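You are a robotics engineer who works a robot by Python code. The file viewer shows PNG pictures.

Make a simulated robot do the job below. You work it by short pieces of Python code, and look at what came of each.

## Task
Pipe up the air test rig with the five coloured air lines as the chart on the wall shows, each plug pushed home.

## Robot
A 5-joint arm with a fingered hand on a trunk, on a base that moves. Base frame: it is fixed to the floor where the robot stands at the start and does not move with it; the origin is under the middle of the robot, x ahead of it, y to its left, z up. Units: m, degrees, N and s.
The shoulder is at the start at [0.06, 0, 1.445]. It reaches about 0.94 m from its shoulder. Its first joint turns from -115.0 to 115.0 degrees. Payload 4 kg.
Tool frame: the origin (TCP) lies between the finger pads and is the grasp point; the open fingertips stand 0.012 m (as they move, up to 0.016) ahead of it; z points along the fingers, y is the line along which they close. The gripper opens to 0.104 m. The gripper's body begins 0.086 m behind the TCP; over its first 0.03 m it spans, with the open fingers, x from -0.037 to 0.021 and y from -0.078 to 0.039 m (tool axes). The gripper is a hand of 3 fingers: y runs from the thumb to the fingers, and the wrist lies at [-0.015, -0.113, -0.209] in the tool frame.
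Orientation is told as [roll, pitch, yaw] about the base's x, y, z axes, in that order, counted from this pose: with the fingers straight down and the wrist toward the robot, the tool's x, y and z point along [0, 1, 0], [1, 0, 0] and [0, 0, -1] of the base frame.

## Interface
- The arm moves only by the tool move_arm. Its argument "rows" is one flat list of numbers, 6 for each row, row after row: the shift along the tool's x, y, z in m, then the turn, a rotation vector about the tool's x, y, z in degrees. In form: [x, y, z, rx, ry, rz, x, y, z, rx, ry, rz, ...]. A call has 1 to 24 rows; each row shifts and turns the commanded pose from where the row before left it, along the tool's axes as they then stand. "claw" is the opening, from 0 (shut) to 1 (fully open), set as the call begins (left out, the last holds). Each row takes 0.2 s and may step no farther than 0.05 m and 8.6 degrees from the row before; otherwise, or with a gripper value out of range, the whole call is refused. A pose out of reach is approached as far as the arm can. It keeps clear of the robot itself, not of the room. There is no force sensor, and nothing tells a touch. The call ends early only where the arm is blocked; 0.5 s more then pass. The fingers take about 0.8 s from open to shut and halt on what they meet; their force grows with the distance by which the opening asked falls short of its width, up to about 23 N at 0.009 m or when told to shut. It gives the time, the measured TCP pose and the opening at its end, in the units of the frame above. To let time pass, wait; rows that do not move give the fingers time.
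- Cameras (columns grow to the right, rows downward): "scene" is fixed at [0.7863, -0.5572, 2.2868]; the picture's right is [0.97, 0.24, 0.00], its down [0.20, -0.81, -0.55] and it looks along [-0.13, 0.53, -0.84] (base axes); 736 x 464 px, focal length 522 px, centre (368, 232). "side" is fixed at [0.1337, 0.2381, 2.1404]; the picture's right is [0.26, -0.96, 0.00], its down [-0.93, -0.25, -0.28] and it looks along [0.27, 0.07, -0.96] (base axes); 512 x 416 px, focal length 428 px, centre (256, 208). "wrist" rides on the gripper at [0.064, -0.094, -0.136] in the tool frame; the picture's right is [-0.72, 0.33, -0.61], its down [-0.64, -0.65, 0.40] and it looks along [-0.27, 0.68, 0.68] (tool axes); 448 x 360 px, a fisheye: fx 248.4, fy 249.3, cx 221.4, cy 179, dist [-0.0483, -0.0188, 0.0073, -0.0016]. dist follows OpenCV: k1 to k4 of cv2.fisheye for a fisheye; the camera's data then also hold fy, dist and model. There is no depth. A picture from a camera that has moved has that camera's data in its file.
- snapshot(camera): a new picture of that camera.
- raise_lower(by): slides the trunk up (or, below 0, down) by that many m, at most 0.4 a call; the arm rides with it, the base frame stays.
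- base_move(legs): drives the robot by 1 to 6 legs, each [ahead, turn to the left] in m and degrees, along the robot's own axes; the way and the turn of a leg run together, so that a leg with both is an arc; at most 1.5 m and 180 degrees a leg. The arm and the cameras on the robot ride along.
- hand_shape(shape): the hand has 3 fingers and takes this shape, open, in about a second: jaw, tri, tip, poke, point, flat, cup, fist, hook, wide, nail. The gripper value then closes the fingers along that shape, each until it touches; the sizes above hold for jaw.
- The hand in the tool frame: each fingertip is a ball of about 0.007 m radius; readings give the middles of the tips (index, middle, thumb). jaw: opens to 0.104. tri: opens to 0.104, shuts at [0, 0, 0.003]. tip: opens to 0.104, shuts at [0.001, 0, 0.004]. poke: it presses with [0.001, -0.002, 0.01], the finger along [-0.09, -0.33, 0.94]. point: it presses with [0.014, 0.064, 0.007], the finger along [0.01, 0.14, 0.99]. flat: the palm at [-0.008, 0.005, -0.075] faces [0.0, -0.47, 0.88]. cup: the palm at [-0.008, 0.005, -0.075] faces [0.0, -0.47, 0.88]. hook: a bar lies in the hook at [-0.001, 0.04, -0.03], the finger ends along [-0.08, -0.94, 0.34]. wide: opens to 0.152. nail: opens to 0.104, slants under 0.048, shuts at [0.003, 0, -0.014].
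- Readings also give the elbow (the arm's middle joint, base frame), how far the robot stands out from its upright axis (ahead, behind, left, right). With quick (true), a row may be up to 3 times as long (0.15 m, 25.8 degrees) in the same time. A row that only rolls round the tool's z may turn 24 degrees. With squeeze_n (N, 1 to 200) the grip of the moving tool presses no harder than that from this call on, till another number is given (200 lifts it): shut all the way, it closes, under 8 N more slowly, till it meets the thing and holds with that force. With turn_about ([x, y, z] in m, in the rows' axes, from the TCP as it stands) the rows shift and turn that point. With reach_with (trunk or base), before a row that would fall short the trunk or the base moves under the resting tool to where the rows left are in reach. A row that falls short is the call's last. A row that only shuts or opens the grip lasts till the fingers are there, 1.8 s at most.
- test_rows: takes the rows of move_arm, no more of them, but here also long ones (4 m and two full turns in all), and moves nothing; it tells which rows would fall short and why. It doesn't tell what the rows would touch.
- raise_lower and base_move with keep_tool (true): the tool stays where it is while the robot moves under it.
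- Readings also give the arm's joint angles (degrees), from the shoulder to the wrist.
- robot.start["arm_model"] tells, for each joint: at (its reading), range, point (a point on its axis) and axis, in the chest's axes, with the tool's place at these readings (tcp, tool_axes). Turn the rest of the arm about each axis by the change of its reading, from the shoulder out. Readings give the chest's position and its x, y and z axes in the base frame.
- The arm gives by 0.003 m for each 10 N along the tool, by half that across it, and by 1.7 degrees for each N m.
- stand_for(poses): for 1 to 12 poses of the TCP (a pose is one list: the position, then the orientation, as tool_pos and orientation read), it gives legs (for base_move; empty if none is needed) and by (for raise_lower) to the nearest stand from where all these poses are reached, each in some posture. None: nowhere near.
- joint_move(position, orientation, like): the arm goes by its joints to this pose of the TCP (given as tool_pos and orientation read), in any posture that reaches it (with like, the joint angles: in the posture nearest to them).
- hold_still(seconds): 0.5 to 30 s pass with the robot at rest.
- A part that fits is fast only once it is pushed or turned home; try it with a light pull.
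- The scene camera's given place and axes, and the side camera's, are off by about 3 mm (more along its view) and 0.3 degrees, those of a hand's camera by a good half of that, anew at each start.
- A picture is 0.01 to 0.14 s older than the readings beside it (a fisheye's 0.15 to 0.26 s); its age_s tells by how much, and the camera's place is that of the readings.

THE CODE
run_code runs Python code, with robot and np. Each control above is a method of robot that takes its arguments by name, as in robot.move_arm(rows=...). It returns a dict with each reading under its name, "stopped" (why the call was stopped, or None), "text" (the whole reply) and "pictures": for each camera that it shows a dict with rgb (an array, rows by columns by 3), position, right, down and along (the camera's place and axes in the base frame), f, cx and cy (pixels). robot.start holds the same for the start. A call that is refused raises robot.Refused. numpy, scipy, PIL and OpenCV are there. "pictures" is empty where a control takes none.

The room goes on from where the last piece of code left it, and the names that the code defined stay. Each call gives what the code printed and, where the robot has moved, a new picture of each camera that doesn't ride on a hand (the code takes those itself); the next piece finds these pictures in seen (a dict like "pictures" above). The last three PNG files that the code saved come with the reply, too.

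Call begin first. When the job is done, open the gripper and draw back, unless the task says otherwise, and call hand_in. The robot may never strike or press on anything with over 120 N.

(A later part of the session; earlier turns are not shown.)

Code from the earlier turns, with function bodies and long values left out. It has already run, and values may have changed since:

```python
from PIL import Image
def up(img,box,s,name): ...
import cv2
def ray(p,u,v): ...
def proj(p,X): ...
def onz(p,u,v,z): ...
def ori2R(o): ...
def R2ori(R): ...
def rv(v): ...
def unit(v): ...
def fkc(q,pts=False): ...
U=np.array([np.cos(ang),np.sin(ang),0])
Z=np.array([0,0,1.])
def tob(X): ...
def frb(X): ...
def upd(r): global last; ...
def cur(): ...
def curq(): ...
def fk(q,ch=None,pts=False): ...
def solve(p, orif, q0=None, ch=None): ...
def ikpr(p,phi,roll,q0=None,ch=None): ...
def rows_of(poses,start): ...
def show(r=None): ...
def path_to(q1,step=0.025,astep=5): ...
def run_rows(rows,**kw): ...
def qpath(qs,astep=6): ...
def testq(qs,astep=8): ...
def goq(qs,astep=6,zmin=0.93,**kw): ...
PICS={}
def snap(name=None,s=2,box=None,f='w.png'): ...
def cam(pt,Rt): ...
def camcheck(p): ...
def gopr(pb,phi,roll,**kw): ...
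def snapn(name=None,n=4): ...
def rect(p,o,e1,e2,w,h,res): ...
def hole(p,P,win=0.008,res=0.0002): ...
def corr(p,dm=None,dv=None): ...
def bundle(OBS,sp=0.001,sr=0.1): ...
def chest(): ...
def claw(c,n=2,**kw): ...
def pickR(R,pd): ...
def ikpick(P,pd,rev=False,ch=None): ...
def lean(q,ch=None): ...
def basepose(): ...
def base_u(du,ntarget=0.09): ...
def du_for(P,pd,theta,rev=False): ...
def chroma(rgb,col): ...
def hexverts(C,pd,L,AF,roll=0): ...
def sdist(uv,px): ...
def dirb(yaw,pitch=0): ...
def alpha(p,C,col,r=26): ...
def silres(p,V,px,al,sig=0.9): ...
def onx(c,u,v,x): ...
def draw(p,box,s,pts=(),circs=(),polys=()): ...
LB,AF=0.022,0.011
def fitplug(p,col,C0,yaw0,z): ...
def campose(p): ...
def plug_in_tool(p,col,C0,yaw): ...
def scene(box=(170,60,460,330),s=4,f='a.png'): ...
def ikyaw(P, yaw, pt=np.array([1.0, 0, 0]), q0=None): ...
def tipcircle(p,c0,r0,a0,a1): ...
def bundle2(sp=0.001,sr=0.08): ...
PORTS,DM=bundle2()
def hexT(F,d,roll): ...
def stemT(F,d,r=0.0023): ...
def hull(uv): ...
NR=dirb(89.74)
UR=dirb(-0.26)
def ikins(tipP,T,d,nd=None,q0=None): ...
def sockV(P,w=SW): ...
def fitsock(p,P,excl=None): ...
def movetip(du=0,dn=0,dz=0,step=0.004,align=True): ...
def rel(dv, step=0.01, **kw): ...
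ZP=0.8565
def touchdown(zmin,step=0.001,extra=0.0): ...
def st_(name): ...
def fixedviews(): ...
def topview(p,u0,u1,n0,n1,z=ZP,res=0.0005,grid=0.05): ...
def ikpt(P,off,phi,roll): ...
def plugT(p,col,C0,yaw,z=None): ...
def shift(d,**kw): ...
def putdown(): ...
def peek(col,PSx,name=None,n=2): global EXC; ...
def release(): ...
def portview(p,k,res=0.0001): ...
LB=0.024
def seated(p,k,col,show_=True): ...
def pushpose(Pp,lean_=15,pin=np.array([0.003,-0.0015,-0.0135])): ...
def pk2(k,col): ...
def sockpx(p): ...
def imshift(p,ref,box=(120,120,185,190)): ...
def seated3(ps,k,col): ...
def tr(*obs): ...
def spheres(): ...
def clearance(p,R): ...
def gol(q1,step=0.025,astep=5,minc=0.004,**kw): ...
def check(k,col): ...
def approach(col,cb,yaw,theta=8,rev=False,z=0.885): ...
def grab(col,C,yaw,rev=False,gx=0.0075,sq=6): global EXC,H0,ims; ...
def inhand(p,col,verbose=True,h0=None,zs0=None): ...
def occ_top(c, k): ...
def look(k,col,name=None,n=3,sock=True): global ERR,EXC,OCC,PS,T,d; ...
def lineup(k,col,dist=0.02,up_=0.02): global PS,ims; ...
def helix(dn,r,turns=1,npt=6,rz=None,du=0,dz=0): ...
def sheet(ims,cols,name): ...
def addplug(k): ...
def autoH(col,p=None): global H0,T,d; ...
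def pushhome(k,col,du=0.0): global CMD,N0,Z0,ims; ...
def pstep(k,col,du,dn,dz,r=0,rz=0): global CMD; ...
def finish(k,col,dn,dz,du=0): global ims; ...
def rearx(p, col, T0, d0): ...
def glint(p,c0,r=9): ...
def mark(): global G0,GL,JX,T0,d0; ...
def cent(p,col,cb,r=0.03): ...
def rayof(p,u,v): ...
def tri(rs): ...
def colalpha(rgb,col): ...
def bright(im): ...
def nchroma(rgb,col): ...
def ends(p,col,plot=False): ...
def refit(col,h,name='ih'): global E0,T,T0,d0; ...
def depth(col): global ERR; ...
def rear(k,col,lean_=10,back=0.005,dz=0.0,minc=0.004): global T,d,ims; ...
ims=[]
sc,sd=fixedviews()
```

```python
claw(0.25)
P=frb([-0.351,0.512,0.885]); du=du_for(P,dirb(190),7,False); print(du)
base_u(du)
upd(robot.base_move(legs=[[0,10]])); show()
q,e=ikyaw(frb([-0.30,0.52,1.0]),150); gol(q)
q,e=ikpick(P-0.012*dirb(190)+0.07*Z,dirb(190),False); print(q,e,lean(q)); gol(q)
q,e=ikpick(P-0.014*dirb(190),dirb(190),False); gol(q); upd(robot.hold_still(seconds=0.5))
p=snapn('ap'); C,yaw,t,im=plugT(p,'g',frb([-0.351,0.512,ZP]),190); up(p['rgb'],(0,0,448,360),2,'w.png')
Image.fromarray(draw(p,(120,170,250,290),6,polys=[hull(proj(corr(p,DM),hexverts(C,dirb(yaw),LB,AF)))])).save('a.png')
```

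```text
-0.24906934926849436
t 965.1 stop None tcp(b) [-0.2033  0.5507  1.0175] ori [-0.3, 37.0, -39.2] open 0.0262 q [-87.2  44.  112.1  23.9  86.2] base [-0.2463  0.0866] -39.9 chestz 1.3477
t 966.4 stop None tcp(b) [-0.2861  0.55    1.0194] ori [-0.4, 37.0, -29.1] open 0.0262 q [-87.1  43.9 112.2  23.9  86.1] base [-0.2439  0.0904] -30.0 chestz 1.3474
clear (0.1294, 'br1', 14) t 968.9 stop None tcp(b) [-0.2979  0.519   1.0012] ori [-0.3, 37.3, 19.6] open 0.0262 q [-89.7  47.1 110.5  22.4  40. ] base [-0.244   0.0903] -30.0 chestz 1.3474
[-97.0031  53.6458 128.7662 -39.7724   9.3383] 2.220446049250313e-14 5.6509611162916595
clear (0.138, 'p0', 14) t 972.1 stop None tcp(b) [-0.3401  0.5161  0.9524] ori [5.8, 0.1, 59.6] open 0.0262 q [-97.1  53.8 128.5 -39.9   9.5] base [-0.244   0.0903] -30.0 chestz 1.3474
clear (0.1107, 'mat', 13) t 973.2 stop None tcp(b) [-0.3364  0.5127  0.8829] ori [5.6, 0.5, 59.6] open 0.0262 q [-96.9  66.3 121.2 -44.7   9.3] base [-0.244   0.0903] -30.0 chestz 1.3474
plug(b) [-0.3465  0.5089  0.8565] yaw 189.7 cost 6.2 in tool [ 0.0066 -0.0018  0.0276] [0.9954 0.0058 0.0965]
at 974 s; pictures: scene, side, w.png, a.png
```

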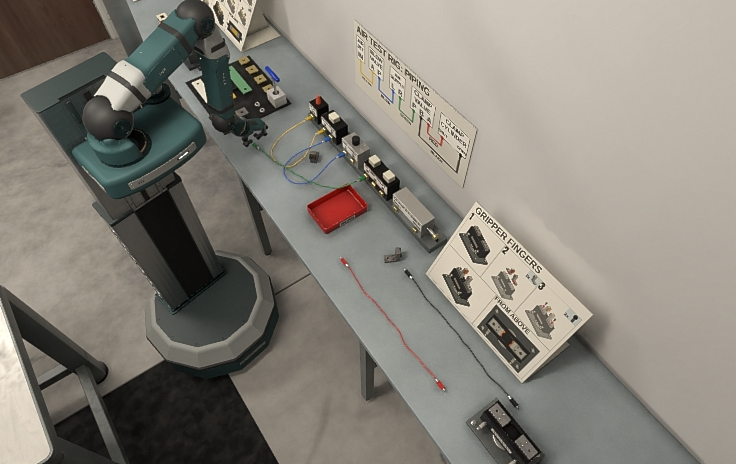

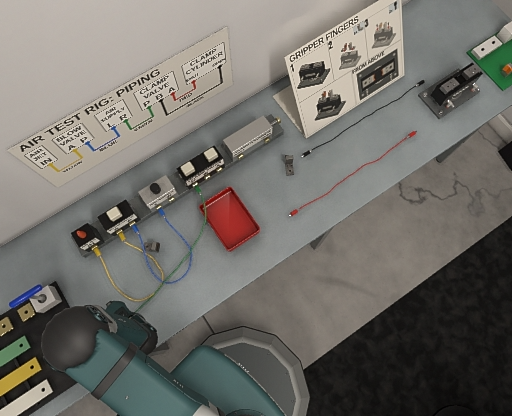

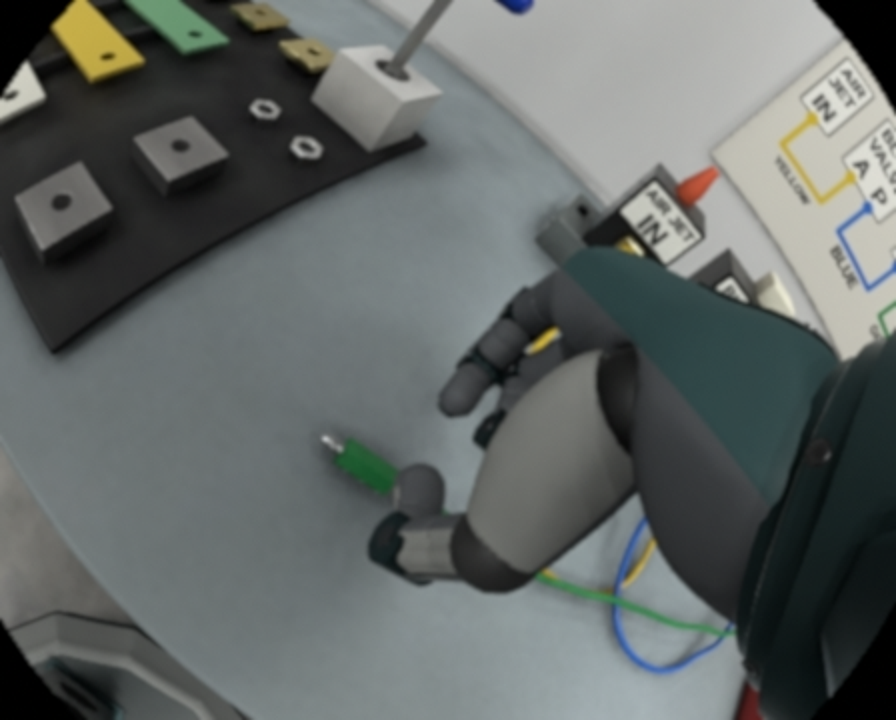

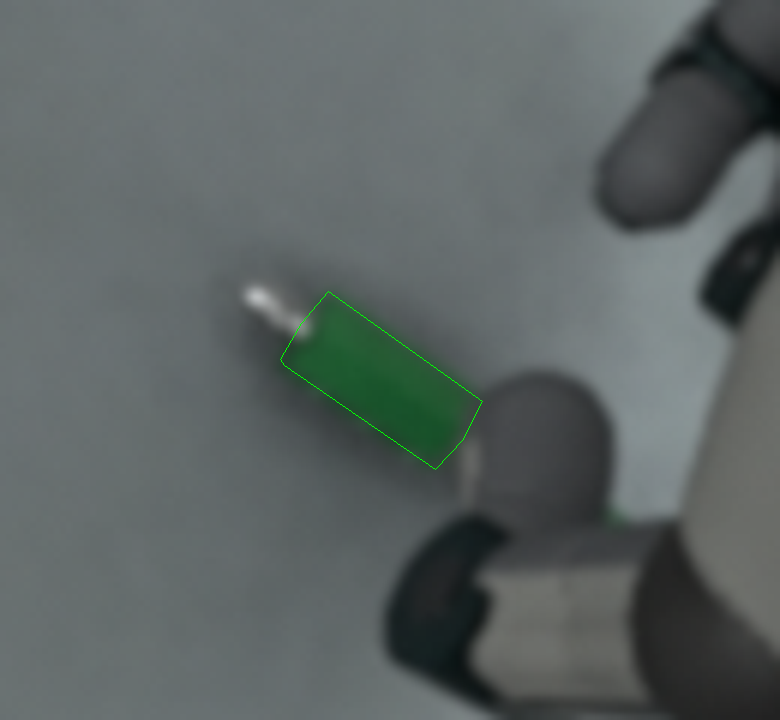

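```python
grab('g',C,yaw,False)
print(autoH('g')); H0=0.08; T,d,im=inhand(snapn('ih'),'g'); Image.fromarray(im).save('b.png')
```

```text
lean 6.276835831955258 q [-97.4657  72.1501 116.8103 -46.4062  10.3589] 1.787175467638082e-10
clear (0.1032, 'mat', 14) t 974.5 stop None tcp(b) [-0.3428  0.5115  0.8656] ori [6.1, 0.6, 59.3] open 0.0262 q [-97.4  69.4 119.  -45.6  10.2] base [-0.244   0.0903] -30.0 chestz 1.3474
clear (0.1002, 'mat', 14) t 975.1 stop None tcp(b) [-0.3408  0.5101  0.8512] ori [6.1, 0.6, 59.3] open 0.0262 q [-97.2  72.  117.  -46.1  10. ] base [-0.244   0.0903] -30.0 chestz 1.3474
plug(b) [-0.3469  0.5103  0.8565] yaw 192.1 cost 12.2 in tool [ 0.007   0.0003 -0.0043] [ 0.9938 -0.0406  0.1046]
corr [-0.0006  0.0012  0.    ]
0.8487 [False False False]; 0.8465 [False False False]; 0.8451 [False False False]; 0.8452 [False False False]; 0.8438 [False False False]; 0.8441 [False False False]; 0.8437 [False False False]; 0.8426 [False False  True]; [[0.0022, 0.0203, -0.0142], [-0.0087, -0.004, -0.0466], [0.003, -0.0207, -0.0167]]
gr2 0.0095 [[0.0031, 0.01, -0.0146], [-0.009, -0.0033, -0.0519], [0.0035, -0.014, -0.0145]] 0.843
gr3 0.008 [[0.0025, 0.0102, -0.0126], [-0.0085, -0.0023, -0.0597], [0.0035, -0.014, -0.0145]] 0.8566
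gr4 0.0086 [[0.0027, 0.01, -0.0136], [-0.0085, -0.0023, -0.0597], [0.0014, -0.0144, -0.0148]] 0.8864
nn [0.0531 0.9974 0.0491] auto H0 0.038
0.038354747510842044
inhand x [ 0.0207 -0.0022 -0.015  -0.0352  0.1276 13.0486] tip [ 0.0312 -0.0032 -0.0114] h 0.080 cost 5.8
at 987 s; pictures: scene, side, a.png, b.png
```

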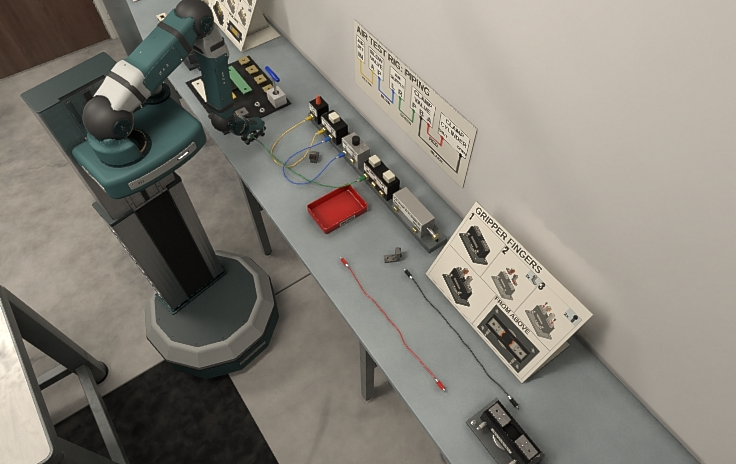

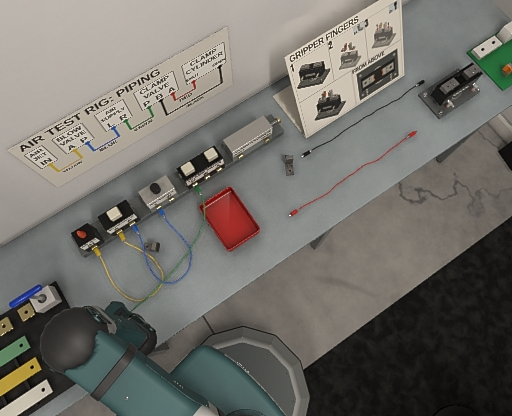

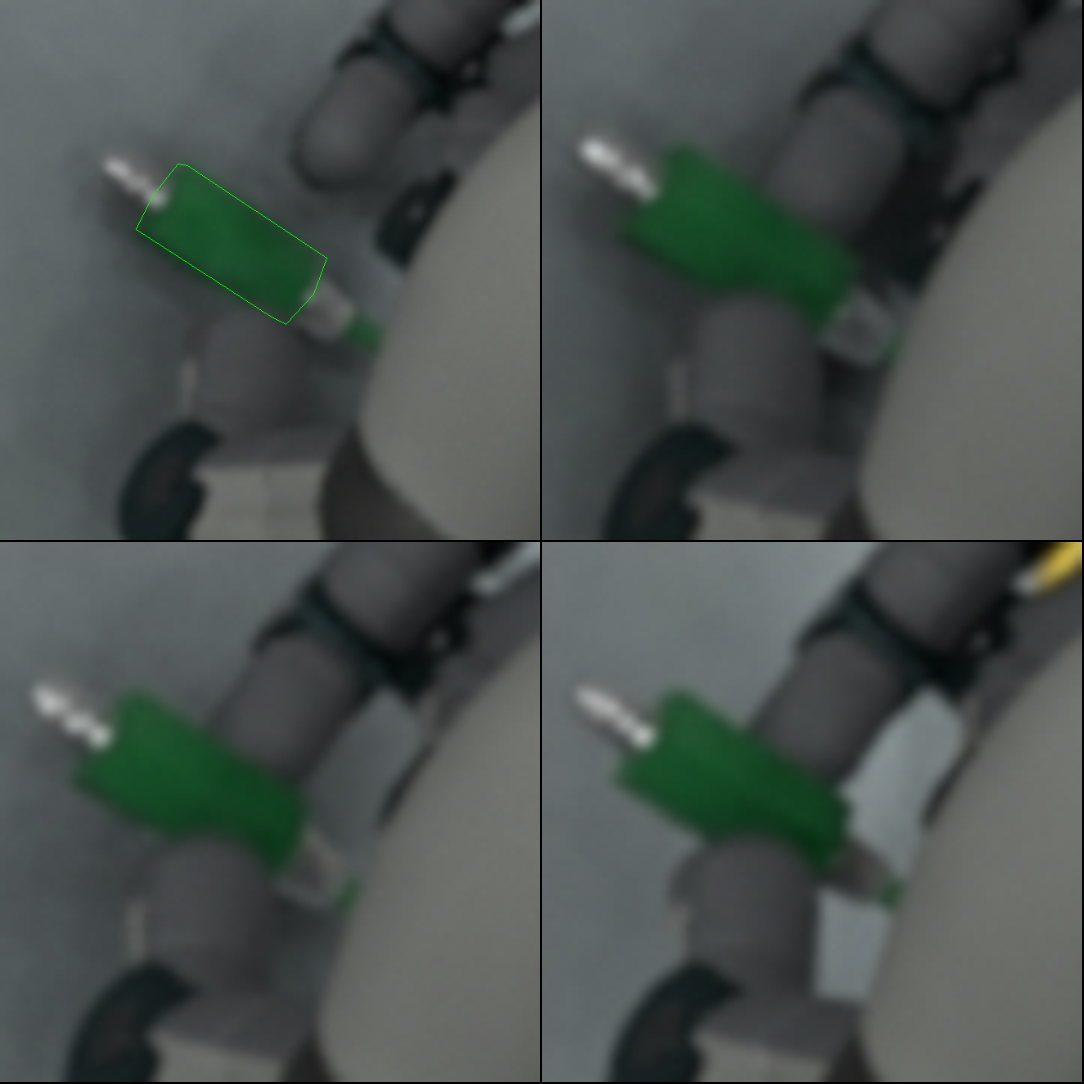

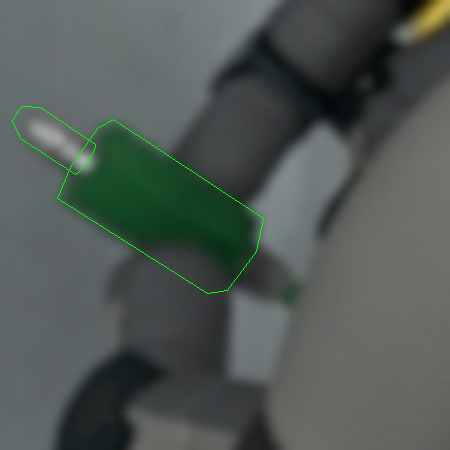

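```python
q,e=ikpick(frb([-0.315,0.525,0.94]),dirb(188),False); gol(q)
q,e=ikyaw(frb([-0.28,0.55,0.965]),170); gol(q)
upd(robot.base_move(legs=[[0,-10.3]],keep_tool=True)); show()
q,e=ikyaw(frb([-0.19,0.60,0.97]),130); gol(q)
upd(robot.base_move(legs=[[0.165,0]],keep_tool=True)); show()
q,e=ikyaw(frb([-0.10,0.635,0.96]),100); gol(q)
q,e=ikyaw(frb([-0.05,0.66,0.935]),88); gol(q); upd(robot.hold_still(seconds=0.5))
print(autoH('g')); T,d,im=inhand(snapn('ih'),'g'); Image.fromarray(im).save('b.png')
for dist in (0.016,0.0,-0.006,-0.011):
    q=ikins(PORTS[4]-NR*dist,T,d); print('  ',dist,q,q[1:4].sum(),clearance(*fk(q)))
up(PICS['ih']['rgb'],(0,0,448,360),2,'w.png')
```

```text
clear (0.1242, 'mat', 13) t 987.5 stop None tcp(b) [-0.3146  0.5253  0.9397] ori [4.7, -0.1, 57.7] open 0.0086 q [-93.7  56.3 127.  -41.    7.6] base [-0.244   0.0903] -30.0 chestz 1.3473
clear (0.1027, 'p0', 14) t 989.7 stop None tcp(b) [-0.2808  0.5519  0.9641] ori [-0.2, 37.6, 39.1] open 0.0086 q [-88.1  55.4  99.8  25.   18.8] base [-0.244   0.0903] -30.0 chestz 1.3474
t 992.1 stop None tcp(b) [-0.2819  0.5517  0.966 ] ori [-0.2, 37.5, 39.4] open 0.0086 q [-98.4  56.4  97.1  26.8  18.6] base [-0.2495  0.092 ] -40.2 chestz 1.3466
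clear (0.0633, 'br1', 13) t 994.7 stop None tcp(b) [-0.188   0.6002  0.9712] ori [-0.4, 37.2, -0.5] open 0.0086 q [-85.8  57.8  92.3  29.9  45.9] base [-0.2497  0.092 ] -40.2 chestz 1.3466
t 998.6 stop None tcp(b) [-0.1855  0.5992  0.9704] ori [-0.4, 37.2, -0.5] open 0.0078 q [-103.9   59.3   88.6   32.    63.9] base [-0.0776  0.0903] -40.1 chestz 1.3484
clear (0.0615, 'br1', 13) t 1000.5 stop None tcp(b) [-0.0982  0.6354  0.9605] ori [-0.6, 37.1, -31.0] open 0.0078 q [-94.3  60.9  87.2  32.   84.7] base [-0.0778  0.0903] -40.1 chestz 1.3484
clear (0.0411, 'p5', 14) t 1001.6 stop None tcp(b) [-0.0511  0.6613  0.9363] ori [-0.5, 37.1, -42.5] open 0.0078 q [-89.5  66.1  81.1  32.9  91.4] base [-0.0778  0.0903] -40.1 chestz 1.3484
nn [-0.0087  0.9994  0.0349] auto H0 0.065
0.06473041294525947
inhand x [ 0.0206 -0.0015 -0.0137  0.0152  0.0892 13.2854] tip [ 0.031  -0.001  -0.0112] h 0.080 cost 6.1
   0.016 [-89.6786  73.0814  75.5245  26.8102  92.5398] 175.41613643877892 (0.0075, 'tray', 14)
   0.0 [-89.6743  75.0128  70.6901  29.7133  92.5355] 175.41613722551438 (0.0127, 'tray', 15)
   -0.006 [-89.6727  75.7953  68.7758  30.8451  92.5339] 175.41613750209947 (0.0128, 'p3', 16)
   -0.011 [-89.6714  76.4748  67.1318  31.8095  92.5326] 175.41613772774542 (0.0095, 's4', 1)
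at 1002 s; pictures: scene, side, b.png, w.png
```

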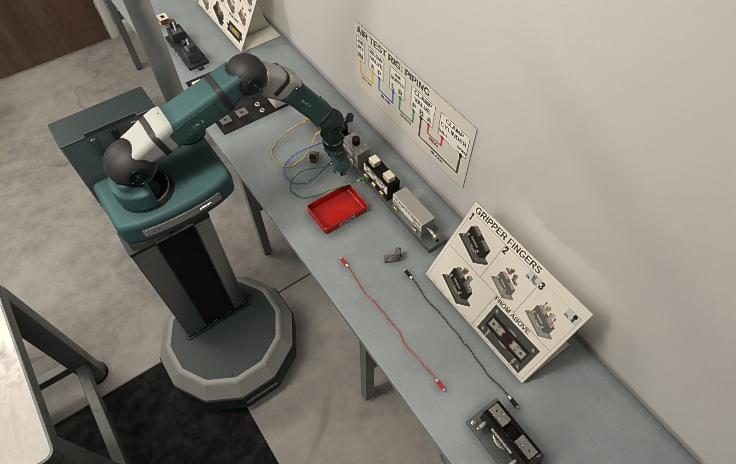

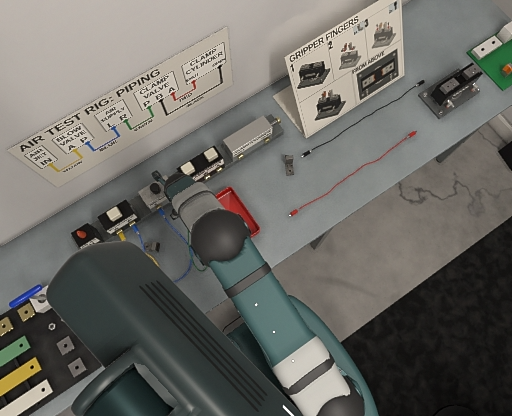

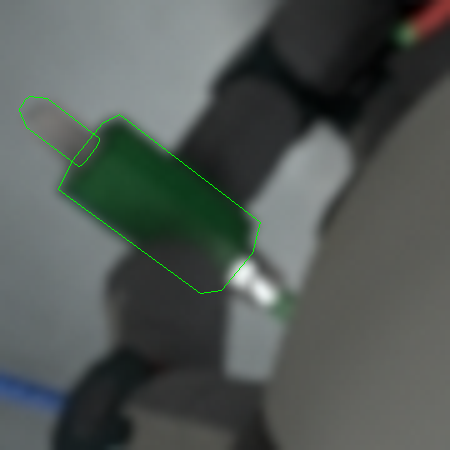

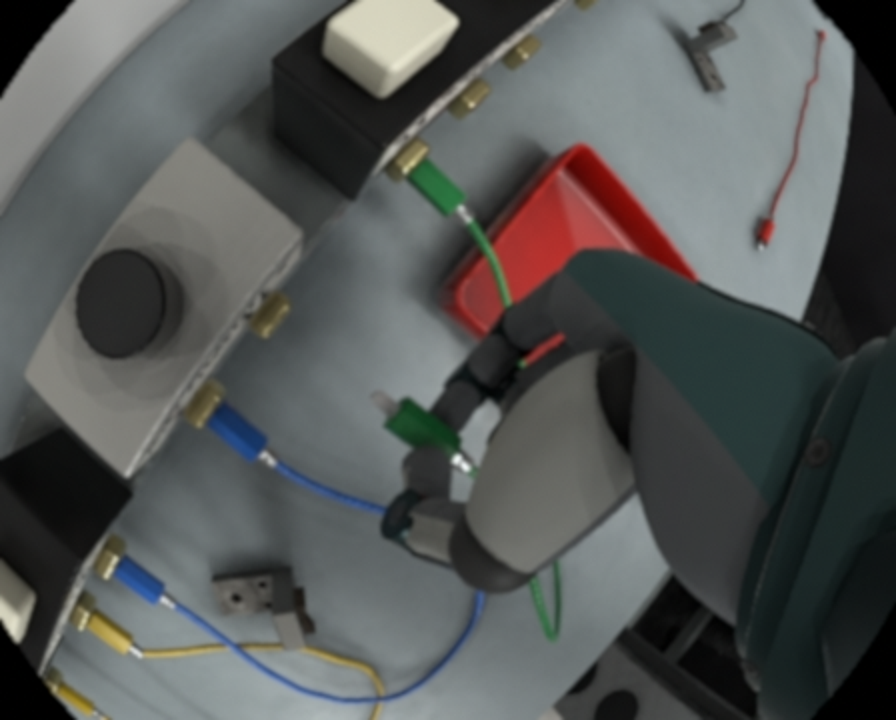

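```python
H0=0.055; T,d,im=inhand(snapn('ih'),'g')
lineup(4,'g',dist=0.011,up_=0.015)
movetip(-ERR[0],-ERR[1]-0.004,0.0008-ERR[2],align=False); ims.append(look(4,'g',name='ih'))
T0,d0=T.copy(),d.copy(); E0=ends(PICS['ih'],'g'); print(E0)
movetip(-ERR[0],-ERR[1]-0.0005,0.0008-ERR[2],align=False); ims.append(depth('g'))
movetip(0,0.002,0,align=False); ims.append(depth('g'))
movetip(0,0.002,0.0005,align=False); ims.append(depth('g'))
sheet(ims,3,'a.png')
```

```text
inhand x [ 0.0207 -0.0015 -0.0137  0.0009  0.0684 13.2065] tip [ 0.0312 -0.0014 -0.0117] h 0.055 cost 6.5
clear (0.0188, 'p5', 14) t 1003.2 stop None tcp(b) [-0.0514  0.6856  0.9041] ori [3.5, 37.1, -40.9] open 0.0078 q [-89.6  71.9  74.5  30.4  92.4] base [-0.0778  0.0903] -40.1 chestz 1.3476
clear (0.011, 'tray', 14) t 1004.0 stop None tcp(b) [-0.0516  0.6889  0.893 ] ori [3.5, 37.1, -40.9] open 0.0079 q [-89.7  73.9  72.4  30.5  92.5] base [-0.0778  0.0903] -40.1 chestz 1.3476
sock [-0.  -0.3 17. ] ERR [ -1.3 -10.2   1.3] yaw,pitch [-1.7 -0.3] T [ 30.2  -2.6 -10.8] tcp [-51.9 690.  894.9] ft [  2.7  10.  -13.6   1.6 -13.8 -15.2]
sock [ 0.2 -1.2 16.8] ERR [ -0.3 -10.2  -0.4] yaw,pitch [-0.2 -0.5] T [ 30.1  -2.6 -10.9] tcp [-51.6 689.3 892. ] ft [  2.7  10.  -13.6   1.6 -13.8 -15.2]
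sock [-0.2  0.5 16.8] ERR [ 0.5 -3.4  1.5] yaw,pitch [ 0.7 -0.5] T [ 30.4  -2.5 -11.4] tcp [-51.6 697.5 893.7] ft [  2.7  10.  -13.6   2.3 -14.2 -14.7]
(np.float64(-22.00000000000008), np.float64(-0.2000000000002139))
slid 0.0 front 0.0 tip [-0.6 -1.1  1. ] tcp [-52.7 699.8 893.5] ft [  2.7  10.  -13.6   2.3 -14.2 -14.7] (0.0123, 'p3')
slid -0.4 front -0.2 tip [-0.5  1.1  1.9] tcp [-52.6 702.5 894.4] ft [  2.7  10.  -13.6   2.3 -14.2 -14.7] (0.0133, 'p3')
slid -0.6 front -0.6 tip [1.1 1.2 1.5] tcp [-51.1 702.7 894. ] ft [  4.7  10.1 -13.6   2.8 -12.2 -14.7] (0.0138, 'tray')
at 1010 s; pictures: scene, side, a.png
```

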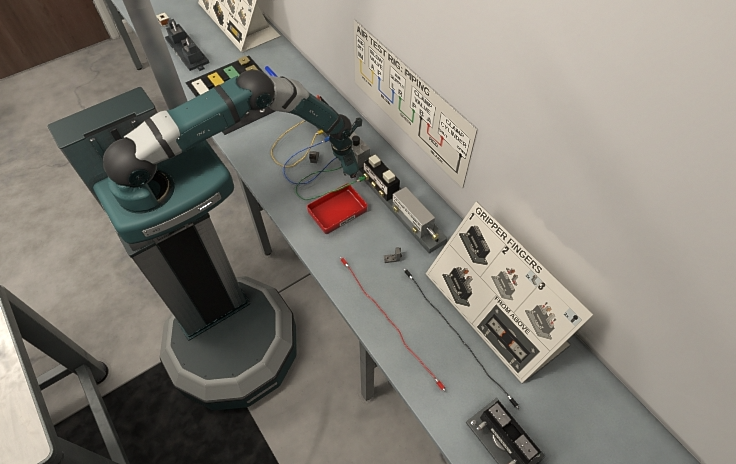

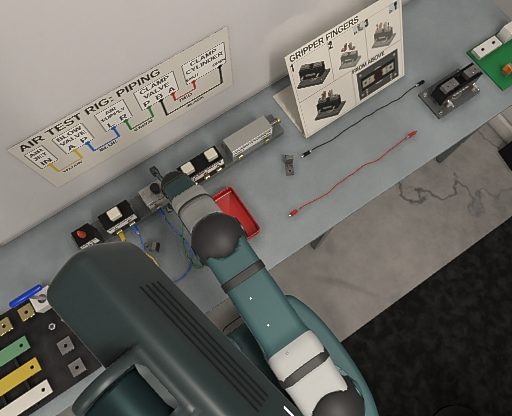

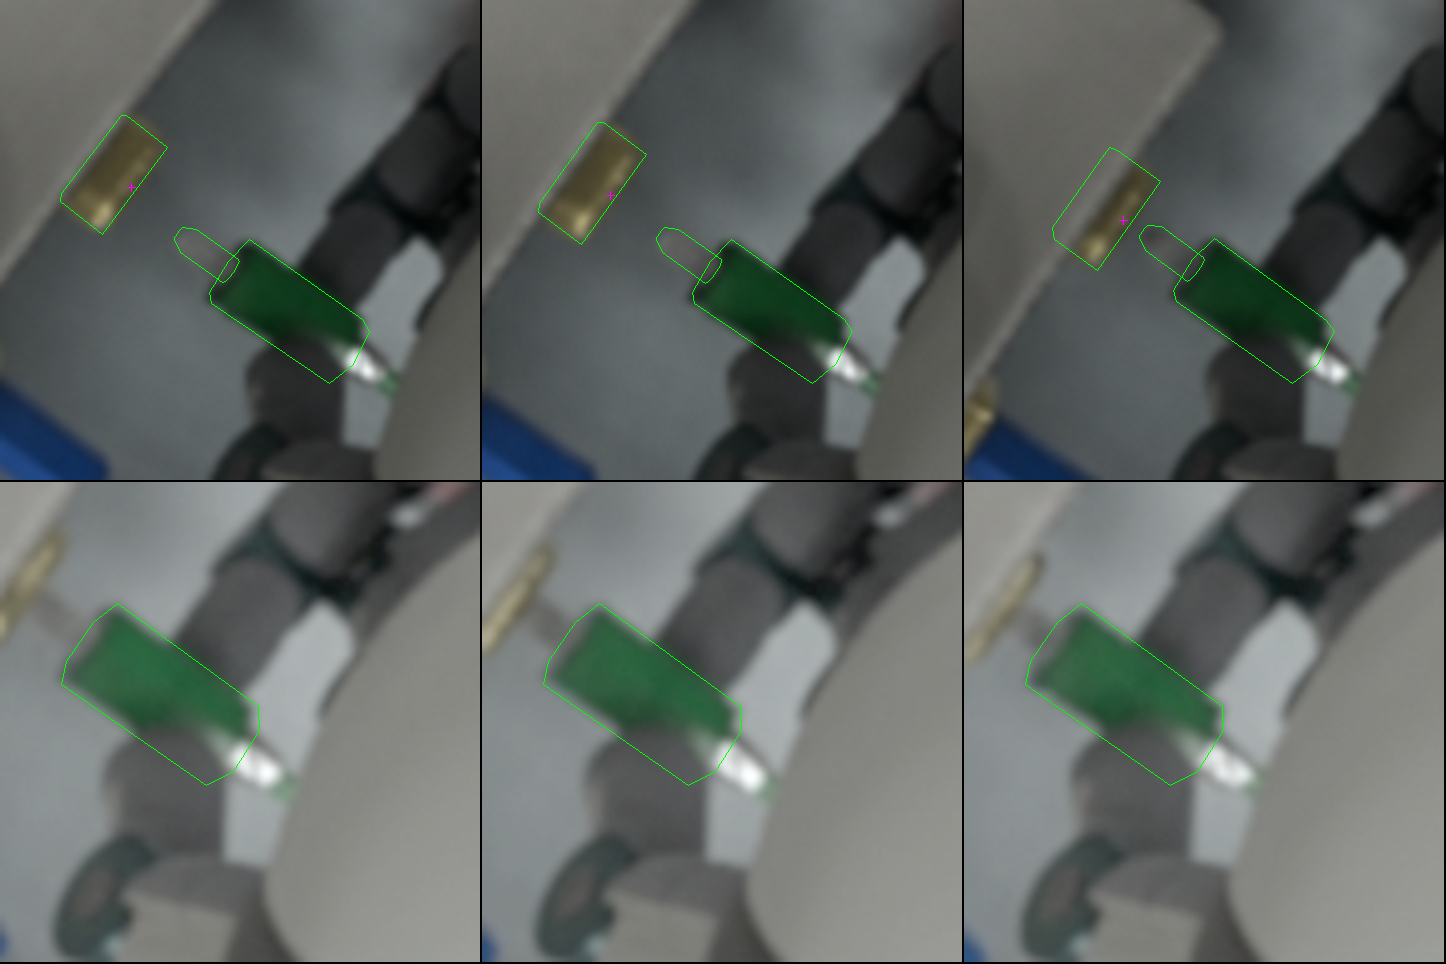

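```python
ims=[]
helix(0.001,0.0007,rz=0.0012,dz=0.0003,du=-0.0004); ims.append(depth('g'))
helix(0.0015,0.0007,rz=0.0012,dz=0.0003); ims.append(depth('g'))
claw(0.0,n=2,squeeze_n=10); upd(robot.hold_still(seconds=0.5))
helix(0.0015,0.0007,rz=0.0012,dz=0.0003); ims.append(depth('g'))
sheet(ims,3,'a.png')
```

```text
slid -0.8 front -0.8 tip [-0.1  0.3 -0.2] tcp [-52.2 702.  892.3] ft [  4.7  10.1 -13.6   2.8 -12.2 -14.7] (0.0118, 'p3')
slid -1.2 front -1.2 tip [-0.3  3.   0.5] tcp [-52.4 705.2 892.9] ft [  4.7  10.1 -13.6   2.8 -12.2 -14.7] (0.0127, 'p3')
slid -1.2 front -1.4 tip [0.1 4.2 1.3] tcp [-52.  706.3 893.8] ft [  2.6   9.7 -14.4   2.3 -12.9 -14.8] (0.0132, 'p3')
at 1018 s; pictures: scene, side, a.png
```

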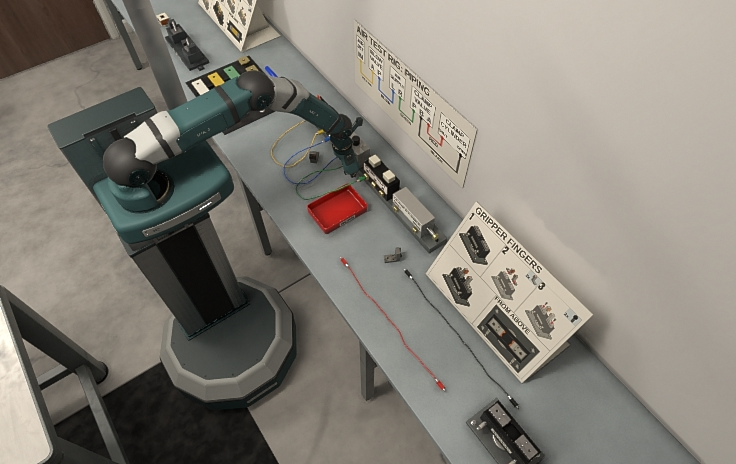

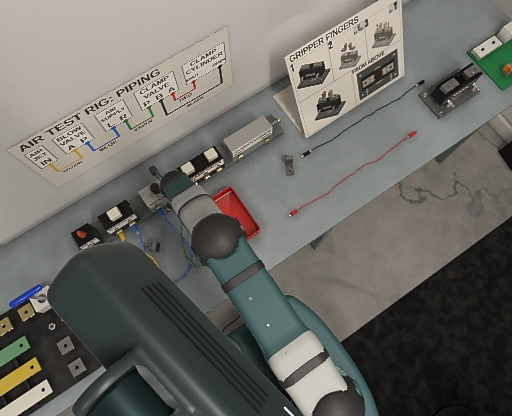

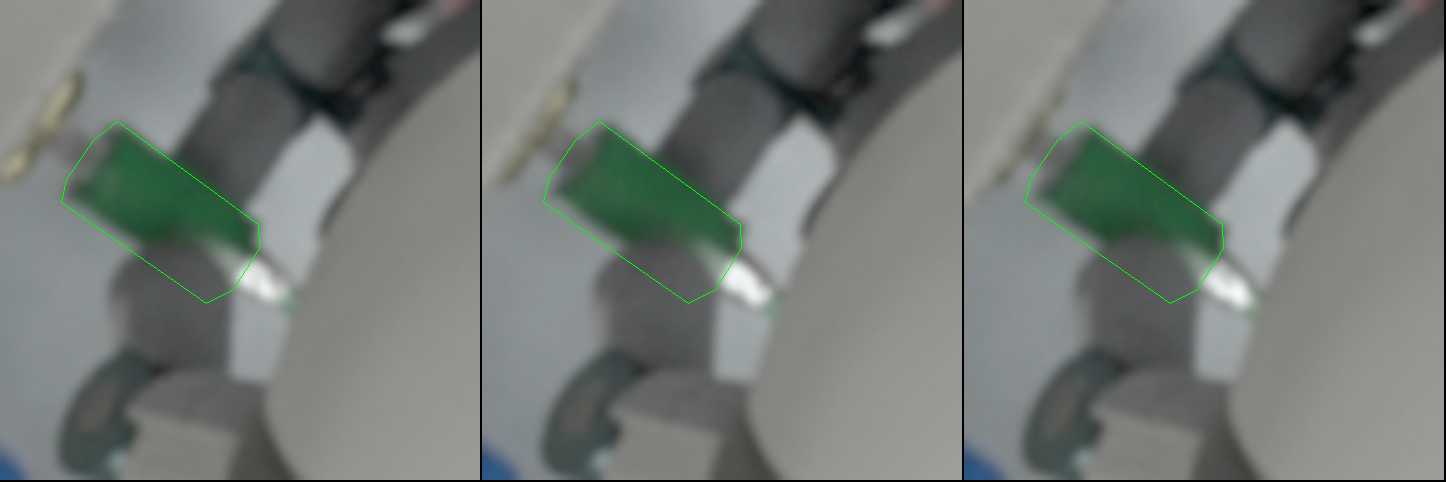

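```python
ims=[]
for i in range(3):
    helix(0.0013,0.0007,rz=0.0012,dz=0.0003); ims.append(depth('g'))
sheet(ims,3,'a.png')
```

```text
slid -1.8 front -2.0 tip [0.5 4.1 2.1] tcp [-51.6 706.8 894.6] ft [  2.6   9.7 -14.4   2.3 -12.9 -14.8] (0.0145, 'p3')
slid -2.0 front -3.2 tip [0.1 5.8 2.5] tcp [-52.  708.8 895. ] ft [  2.6   9.7 -14.4   2.3 -12.9 -14.8] (0.0124, 's4')
slid 0.2 front -3.4 tip [0.  8.1 1.6] tcp [-52.1 708.9 894. ] ft [  2.6   9.7 -14.4   2.3 -12.9 -14.8] (0.0126, 's4')
at 1024 s; pictures: scene, side, a.png
```

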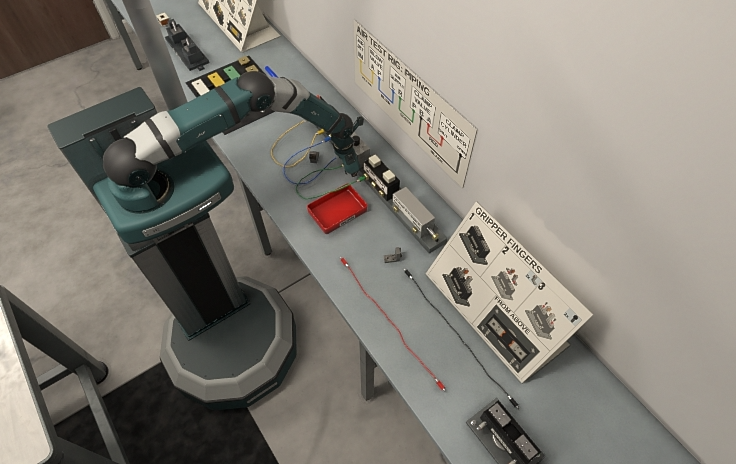

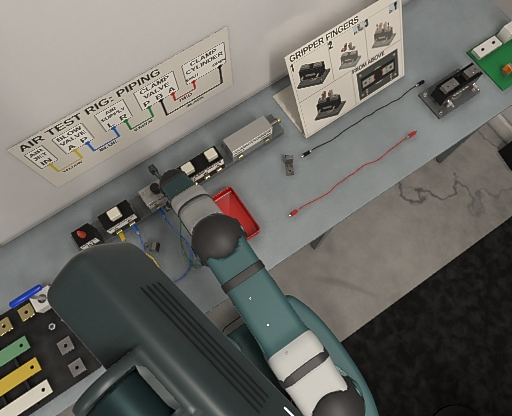

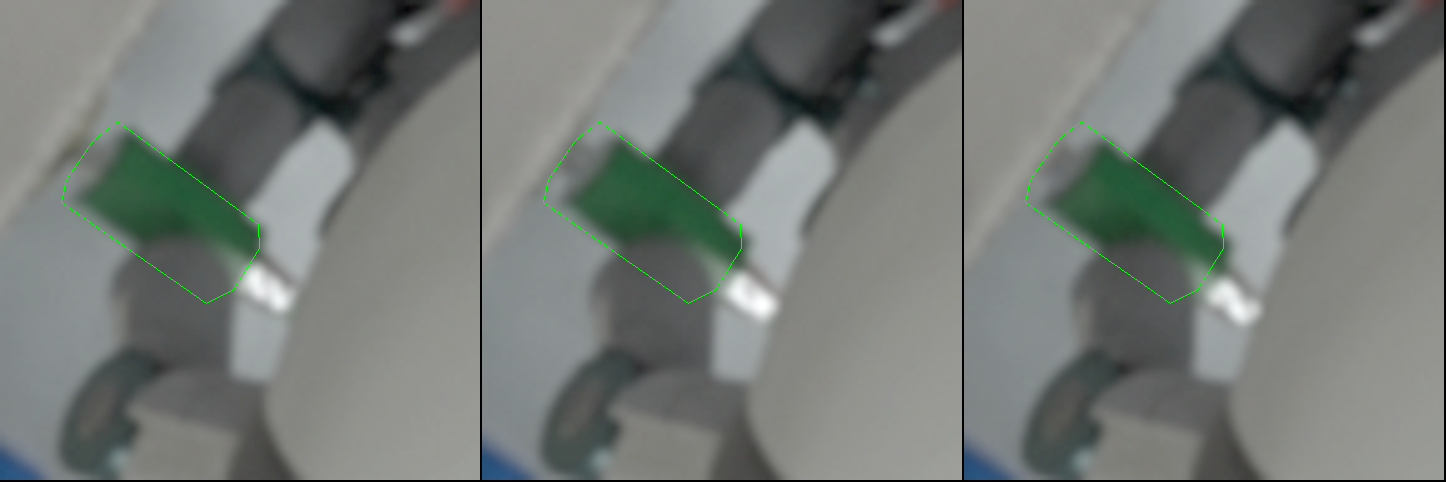

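```python
ims=[]
helix(0.001,0.0007,rz=0.0012,dz=0.0); ims.append(depth('g'))
movetip(0,-0.003,-0.001,align=False)
release()
rear(4,'g',lean_=9,back=0.005)
print(clearance(*cur())); sheet(ims,3,'a.png')
```

```text
slid 0.4 front -4.2 tip [0.5 9.9 3.4] tcp [-51.6 710.4 895.9] ft [  2.6   9.7 -14.4   2.3 -12.9 -14.8] (0.0103, 's4')
clear (0.0074, 'p5', 14) t 1031.3 stop None tcp(b) [-0.0408  0.6844  0.9213] ori [10.6, 36.5, -34.7] open 0.0228 q [-88.5  67.4  82.6  21.2  89.2] base [-0.0778  0.0903] -40.1 chestz 1.3485
gap 4.8 lat -0.6 yaw -3.7 sock [ 0.2695  0.6521 16.6944]
Traceback (most recent call last):
  File "code172", line 5, in <module>
    rear(4,'g',lean_=9,back=0.005)
    ~~~~^^^^^^^^^^^^^^^^^^^^^^^^^^
  File "code162", line 7, in rear
    gol(pushpose(Pf-0.025*R[:,2],lean_)[0],step=0.012); gol(pushpose(Pf,lean_)[0],step=0.008,minc=minc); upd(robot.hold_still(seconds=0.5))
    ~~~^^^^^^^^^^^^^^^^^^^^^^^^^^^^^^^^^^^^^^^^^^^^^^^
  File "code66", line 24, in gol
    assert cl[0]>min(minc,c0-0.0005),('too close',cl)
           ^^^^^^^^^^^^^^^^^^^^^^^^^
AssertionError: ('too close', (-0.0013, 'p5', 14))
at 1032 s; pictures: scene, side
```

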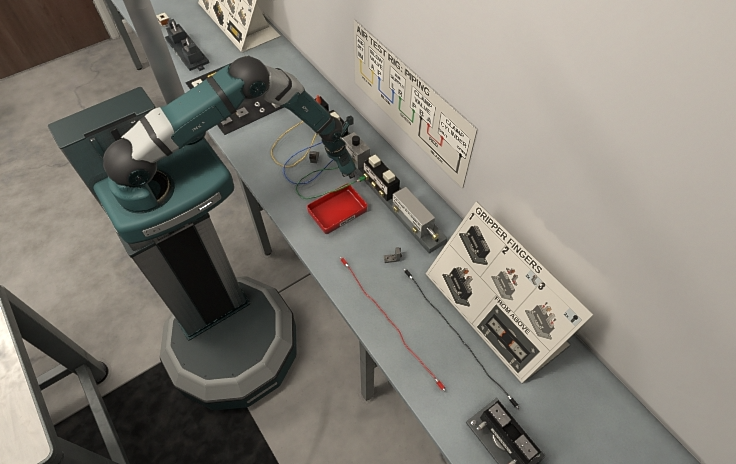

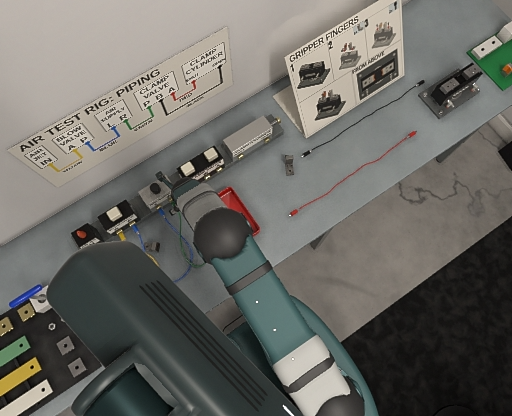

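```python
def rear(k,col,lean_=10,back=0.005,dz=0.0,minc=0.004,side=0.015):
    global d,T,ims
    q,_,_=pushpose(PORTS[k]-NR*0.045+min(side,0.012)*UR+0.03*Z,lean_); gol(q,step=0.015); upd(robot.hold_still(seconds=0.5))
    p=snapn('s4'); Cc,pd,Ps=seated(p,k,col); t,R=campose(p); OFFS=(t-fk(curq())[0])*0.5; ims=[cv2.resize(portview(p,k),(440,440))]
    Pf=Cc-pd*(LB/2+back)-OFFS+dz*Z
    q,d,T=pushpose(Pf,lean_); R=fk(q)[1]
    gol(pushpose(Pf+side*UR+0.021*Z-0.003*NR,lean_)[0],step=0.012); gol(pushpose(Pf,lean_)[0],step=0.008,minc=minc); upd(robot.hold_still(seconds=0.5))
    Cc,pd,Ps=pk2(k,col); t,R=campose(PICS['pp']); e=Cc-pd*(LB/2+back)-(t+R@T); e[2]=PORTS[k][2]+dz-0.5*((t+R@T)[2]+(cur()[0]+cur()[1]@T)[2]); print('pin err',tob(e)); assert np.linalg.norm(e)<0.005
    movetip(e@UR,e@NR,e[2],align=False); pk2(k,col)
rear(4,'g',lean_=9,back=0.005,side=0.005)
print(clearance(*cur())); sheet(ims,3,'a.png')
```

```text
clear (0.0118, 'p5', 14) t 1032.5 stop None tcp(b) [-0.0467  0.6833  0.9243] ori [10.7, 36.4, -34.2] open 0.0228 q [-89.1  66.9  83.2  20.9  89.4] base [-0.0778  0.0903] -40.1 chestz 1.3485
gap 4.9 lat -0.7 yaw -3.8 sock [ 0.4482 -0.3271 16.8766]
clear (0.009, 'p5', 14) t 1033.8 stop None tcp(b) [-0.0503  0.6916  0.9141] ori [10.7, 36.6, -34.2] open 0.0228 q [-89.4  69.4  79.7  21.9  89.7] base [-0.0778  0.0903] -40.1 chestz 1.3485
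clear (0.0112, 'p5', 14) t 1034.8 stop None tcp(b) [-0.0539  0.6934  0.8897] ori [10.7, 36.6, -34.2] open 0.0228 q [-89.8  73.   76.6  21.4  90.2] base [-0.0778  0.0903] -40.1 chestz 1.3485
gap 4.5 lat -0.5 yaw -2.6 sock [ 1.1403 -0.4965 16.7752]
   ft [  1.8  18.7 -13.2   3.2 -20.1 -15.2] 0.0228 tcp [-52.8698 694.6426 890.6074] None
pin err [0.0004 0.     0.0024]
gap 4.4 lat -0.3 yaw -3.1 sock [ 0.8824  0.99   16.528 ]
   ft [  1.8  18.7 -13.2   3.2 -20.1 -15.2] 0.0228 tcp [-52.1968 696.1076 892.1803] None
(0.0114, 'tray', 15)
at 1036 s; pictures: scene, side, a.png
```

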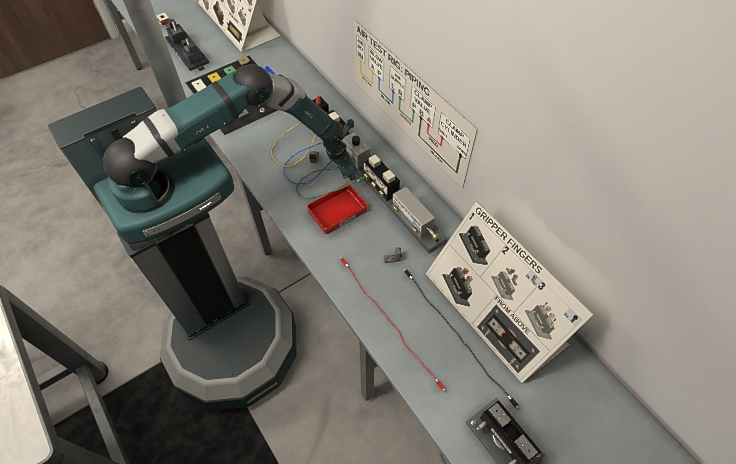

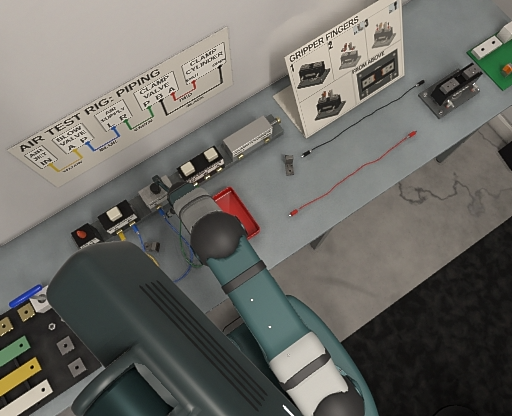

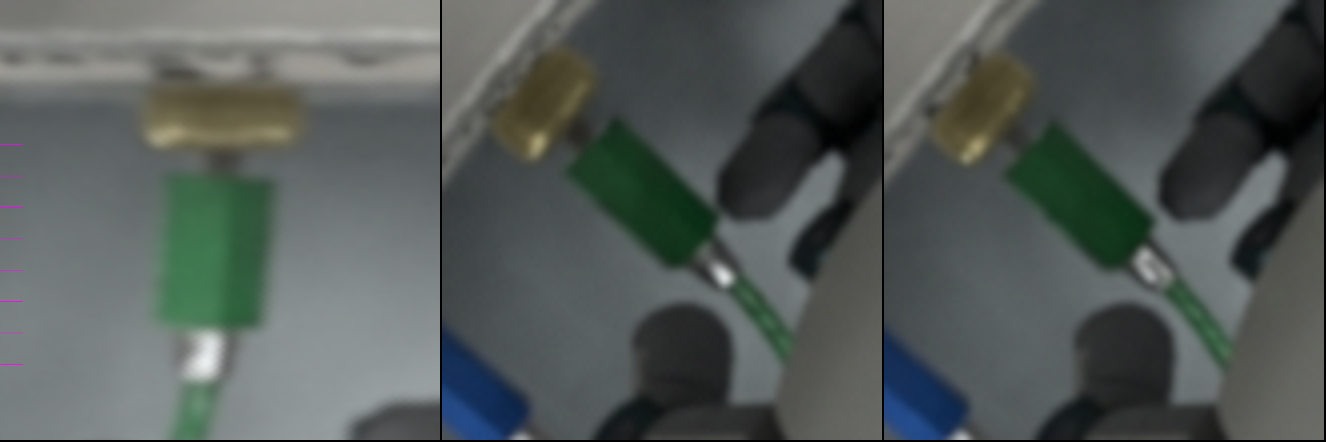

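```python
g=pushhome(4,'g',du=0.001)
ims=ims[:1]+ims[-3:]
sheet([bright(i) for i in ims],4,'a.png')
```

```text
gap 4.4 lat -0.6 yaw -1.1 sock [ 0.2566 -0.4638 16.5783]
   ft [  3.9   6.8 -12.2   3.5 -11.2 -14. ] 0.0016 tcp [-52.6166 694.1796 891.9765] None
gap 4.5 lat -0.3 yaw -1.1 sock [ 0.8262  0.1072 16.538 ]
   ft [  4.2   6.1 -13.3   1.6 -11.1 -15.3] 0.0014 tcp [-51.4762 694.9091 892.6169] None
   cmd [1.  2.  0.7] defl n 1.5 z 0.2
gap 4.2 lat -0.6 yaw -0.5 sock [-0.2722  0.8869 16.111 ]
   ft [  4.2   6.1 -13.3   1.6 -11.1 -15.3] 0.0013 tcp [-52.4968 696.2167 891.4589] None
   cmd [1.  4.  1.4] defl n 2.7 z 1.7
gap 4.3 lat -0.6 yaw 0.0 sock [ 0.7756 -0.6745 16.9674]
   ft [  4.2   6.1 -13.3   1.6 -11.1 -15.3] 0.0013 tcp [-51.24   695.021  893.1924] None
   cmd [1.  6.  2.1] defl n 5.0 z 1.5
gap 2.0 lat -0.2 yaw 0.3 sock [ 0.5206  0.5507 16.4709]
   ft [  4.2   6.1 -13.3   1.6 -11.1 -15.3] 0.0012 tcp [-51.1484 698.1618 894.7284] None
   cmd [1.  6.  4.1] defl n 2.7 z 1.7
gap 1.7 lat -0.4 yaw 0.2 sock [-0.0444  0.9081 16.9391]
   ft [  4.2   6.1 -13.3   1.6 -11.1 -15.3] 0.0011 tcp [-51.8485 699.0595 892.9258] None
   cmd [1.  7.  1.1] defl n 2.6 z 0.6
gap 1.4 lat -0.7 yaw 0.8 sock [ 1.1772  0.3183 17.0942]
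   ft [  4.2   6.1 -13.3   1.6 -11.1 -15.3] 0.0011 tcp [-50.9831 698.9366 894.7437] None
   cmd [1.  8.  4.1] defl n 3.6 z 2.1
at 1044 s; pictures: scene, side, a.png
```

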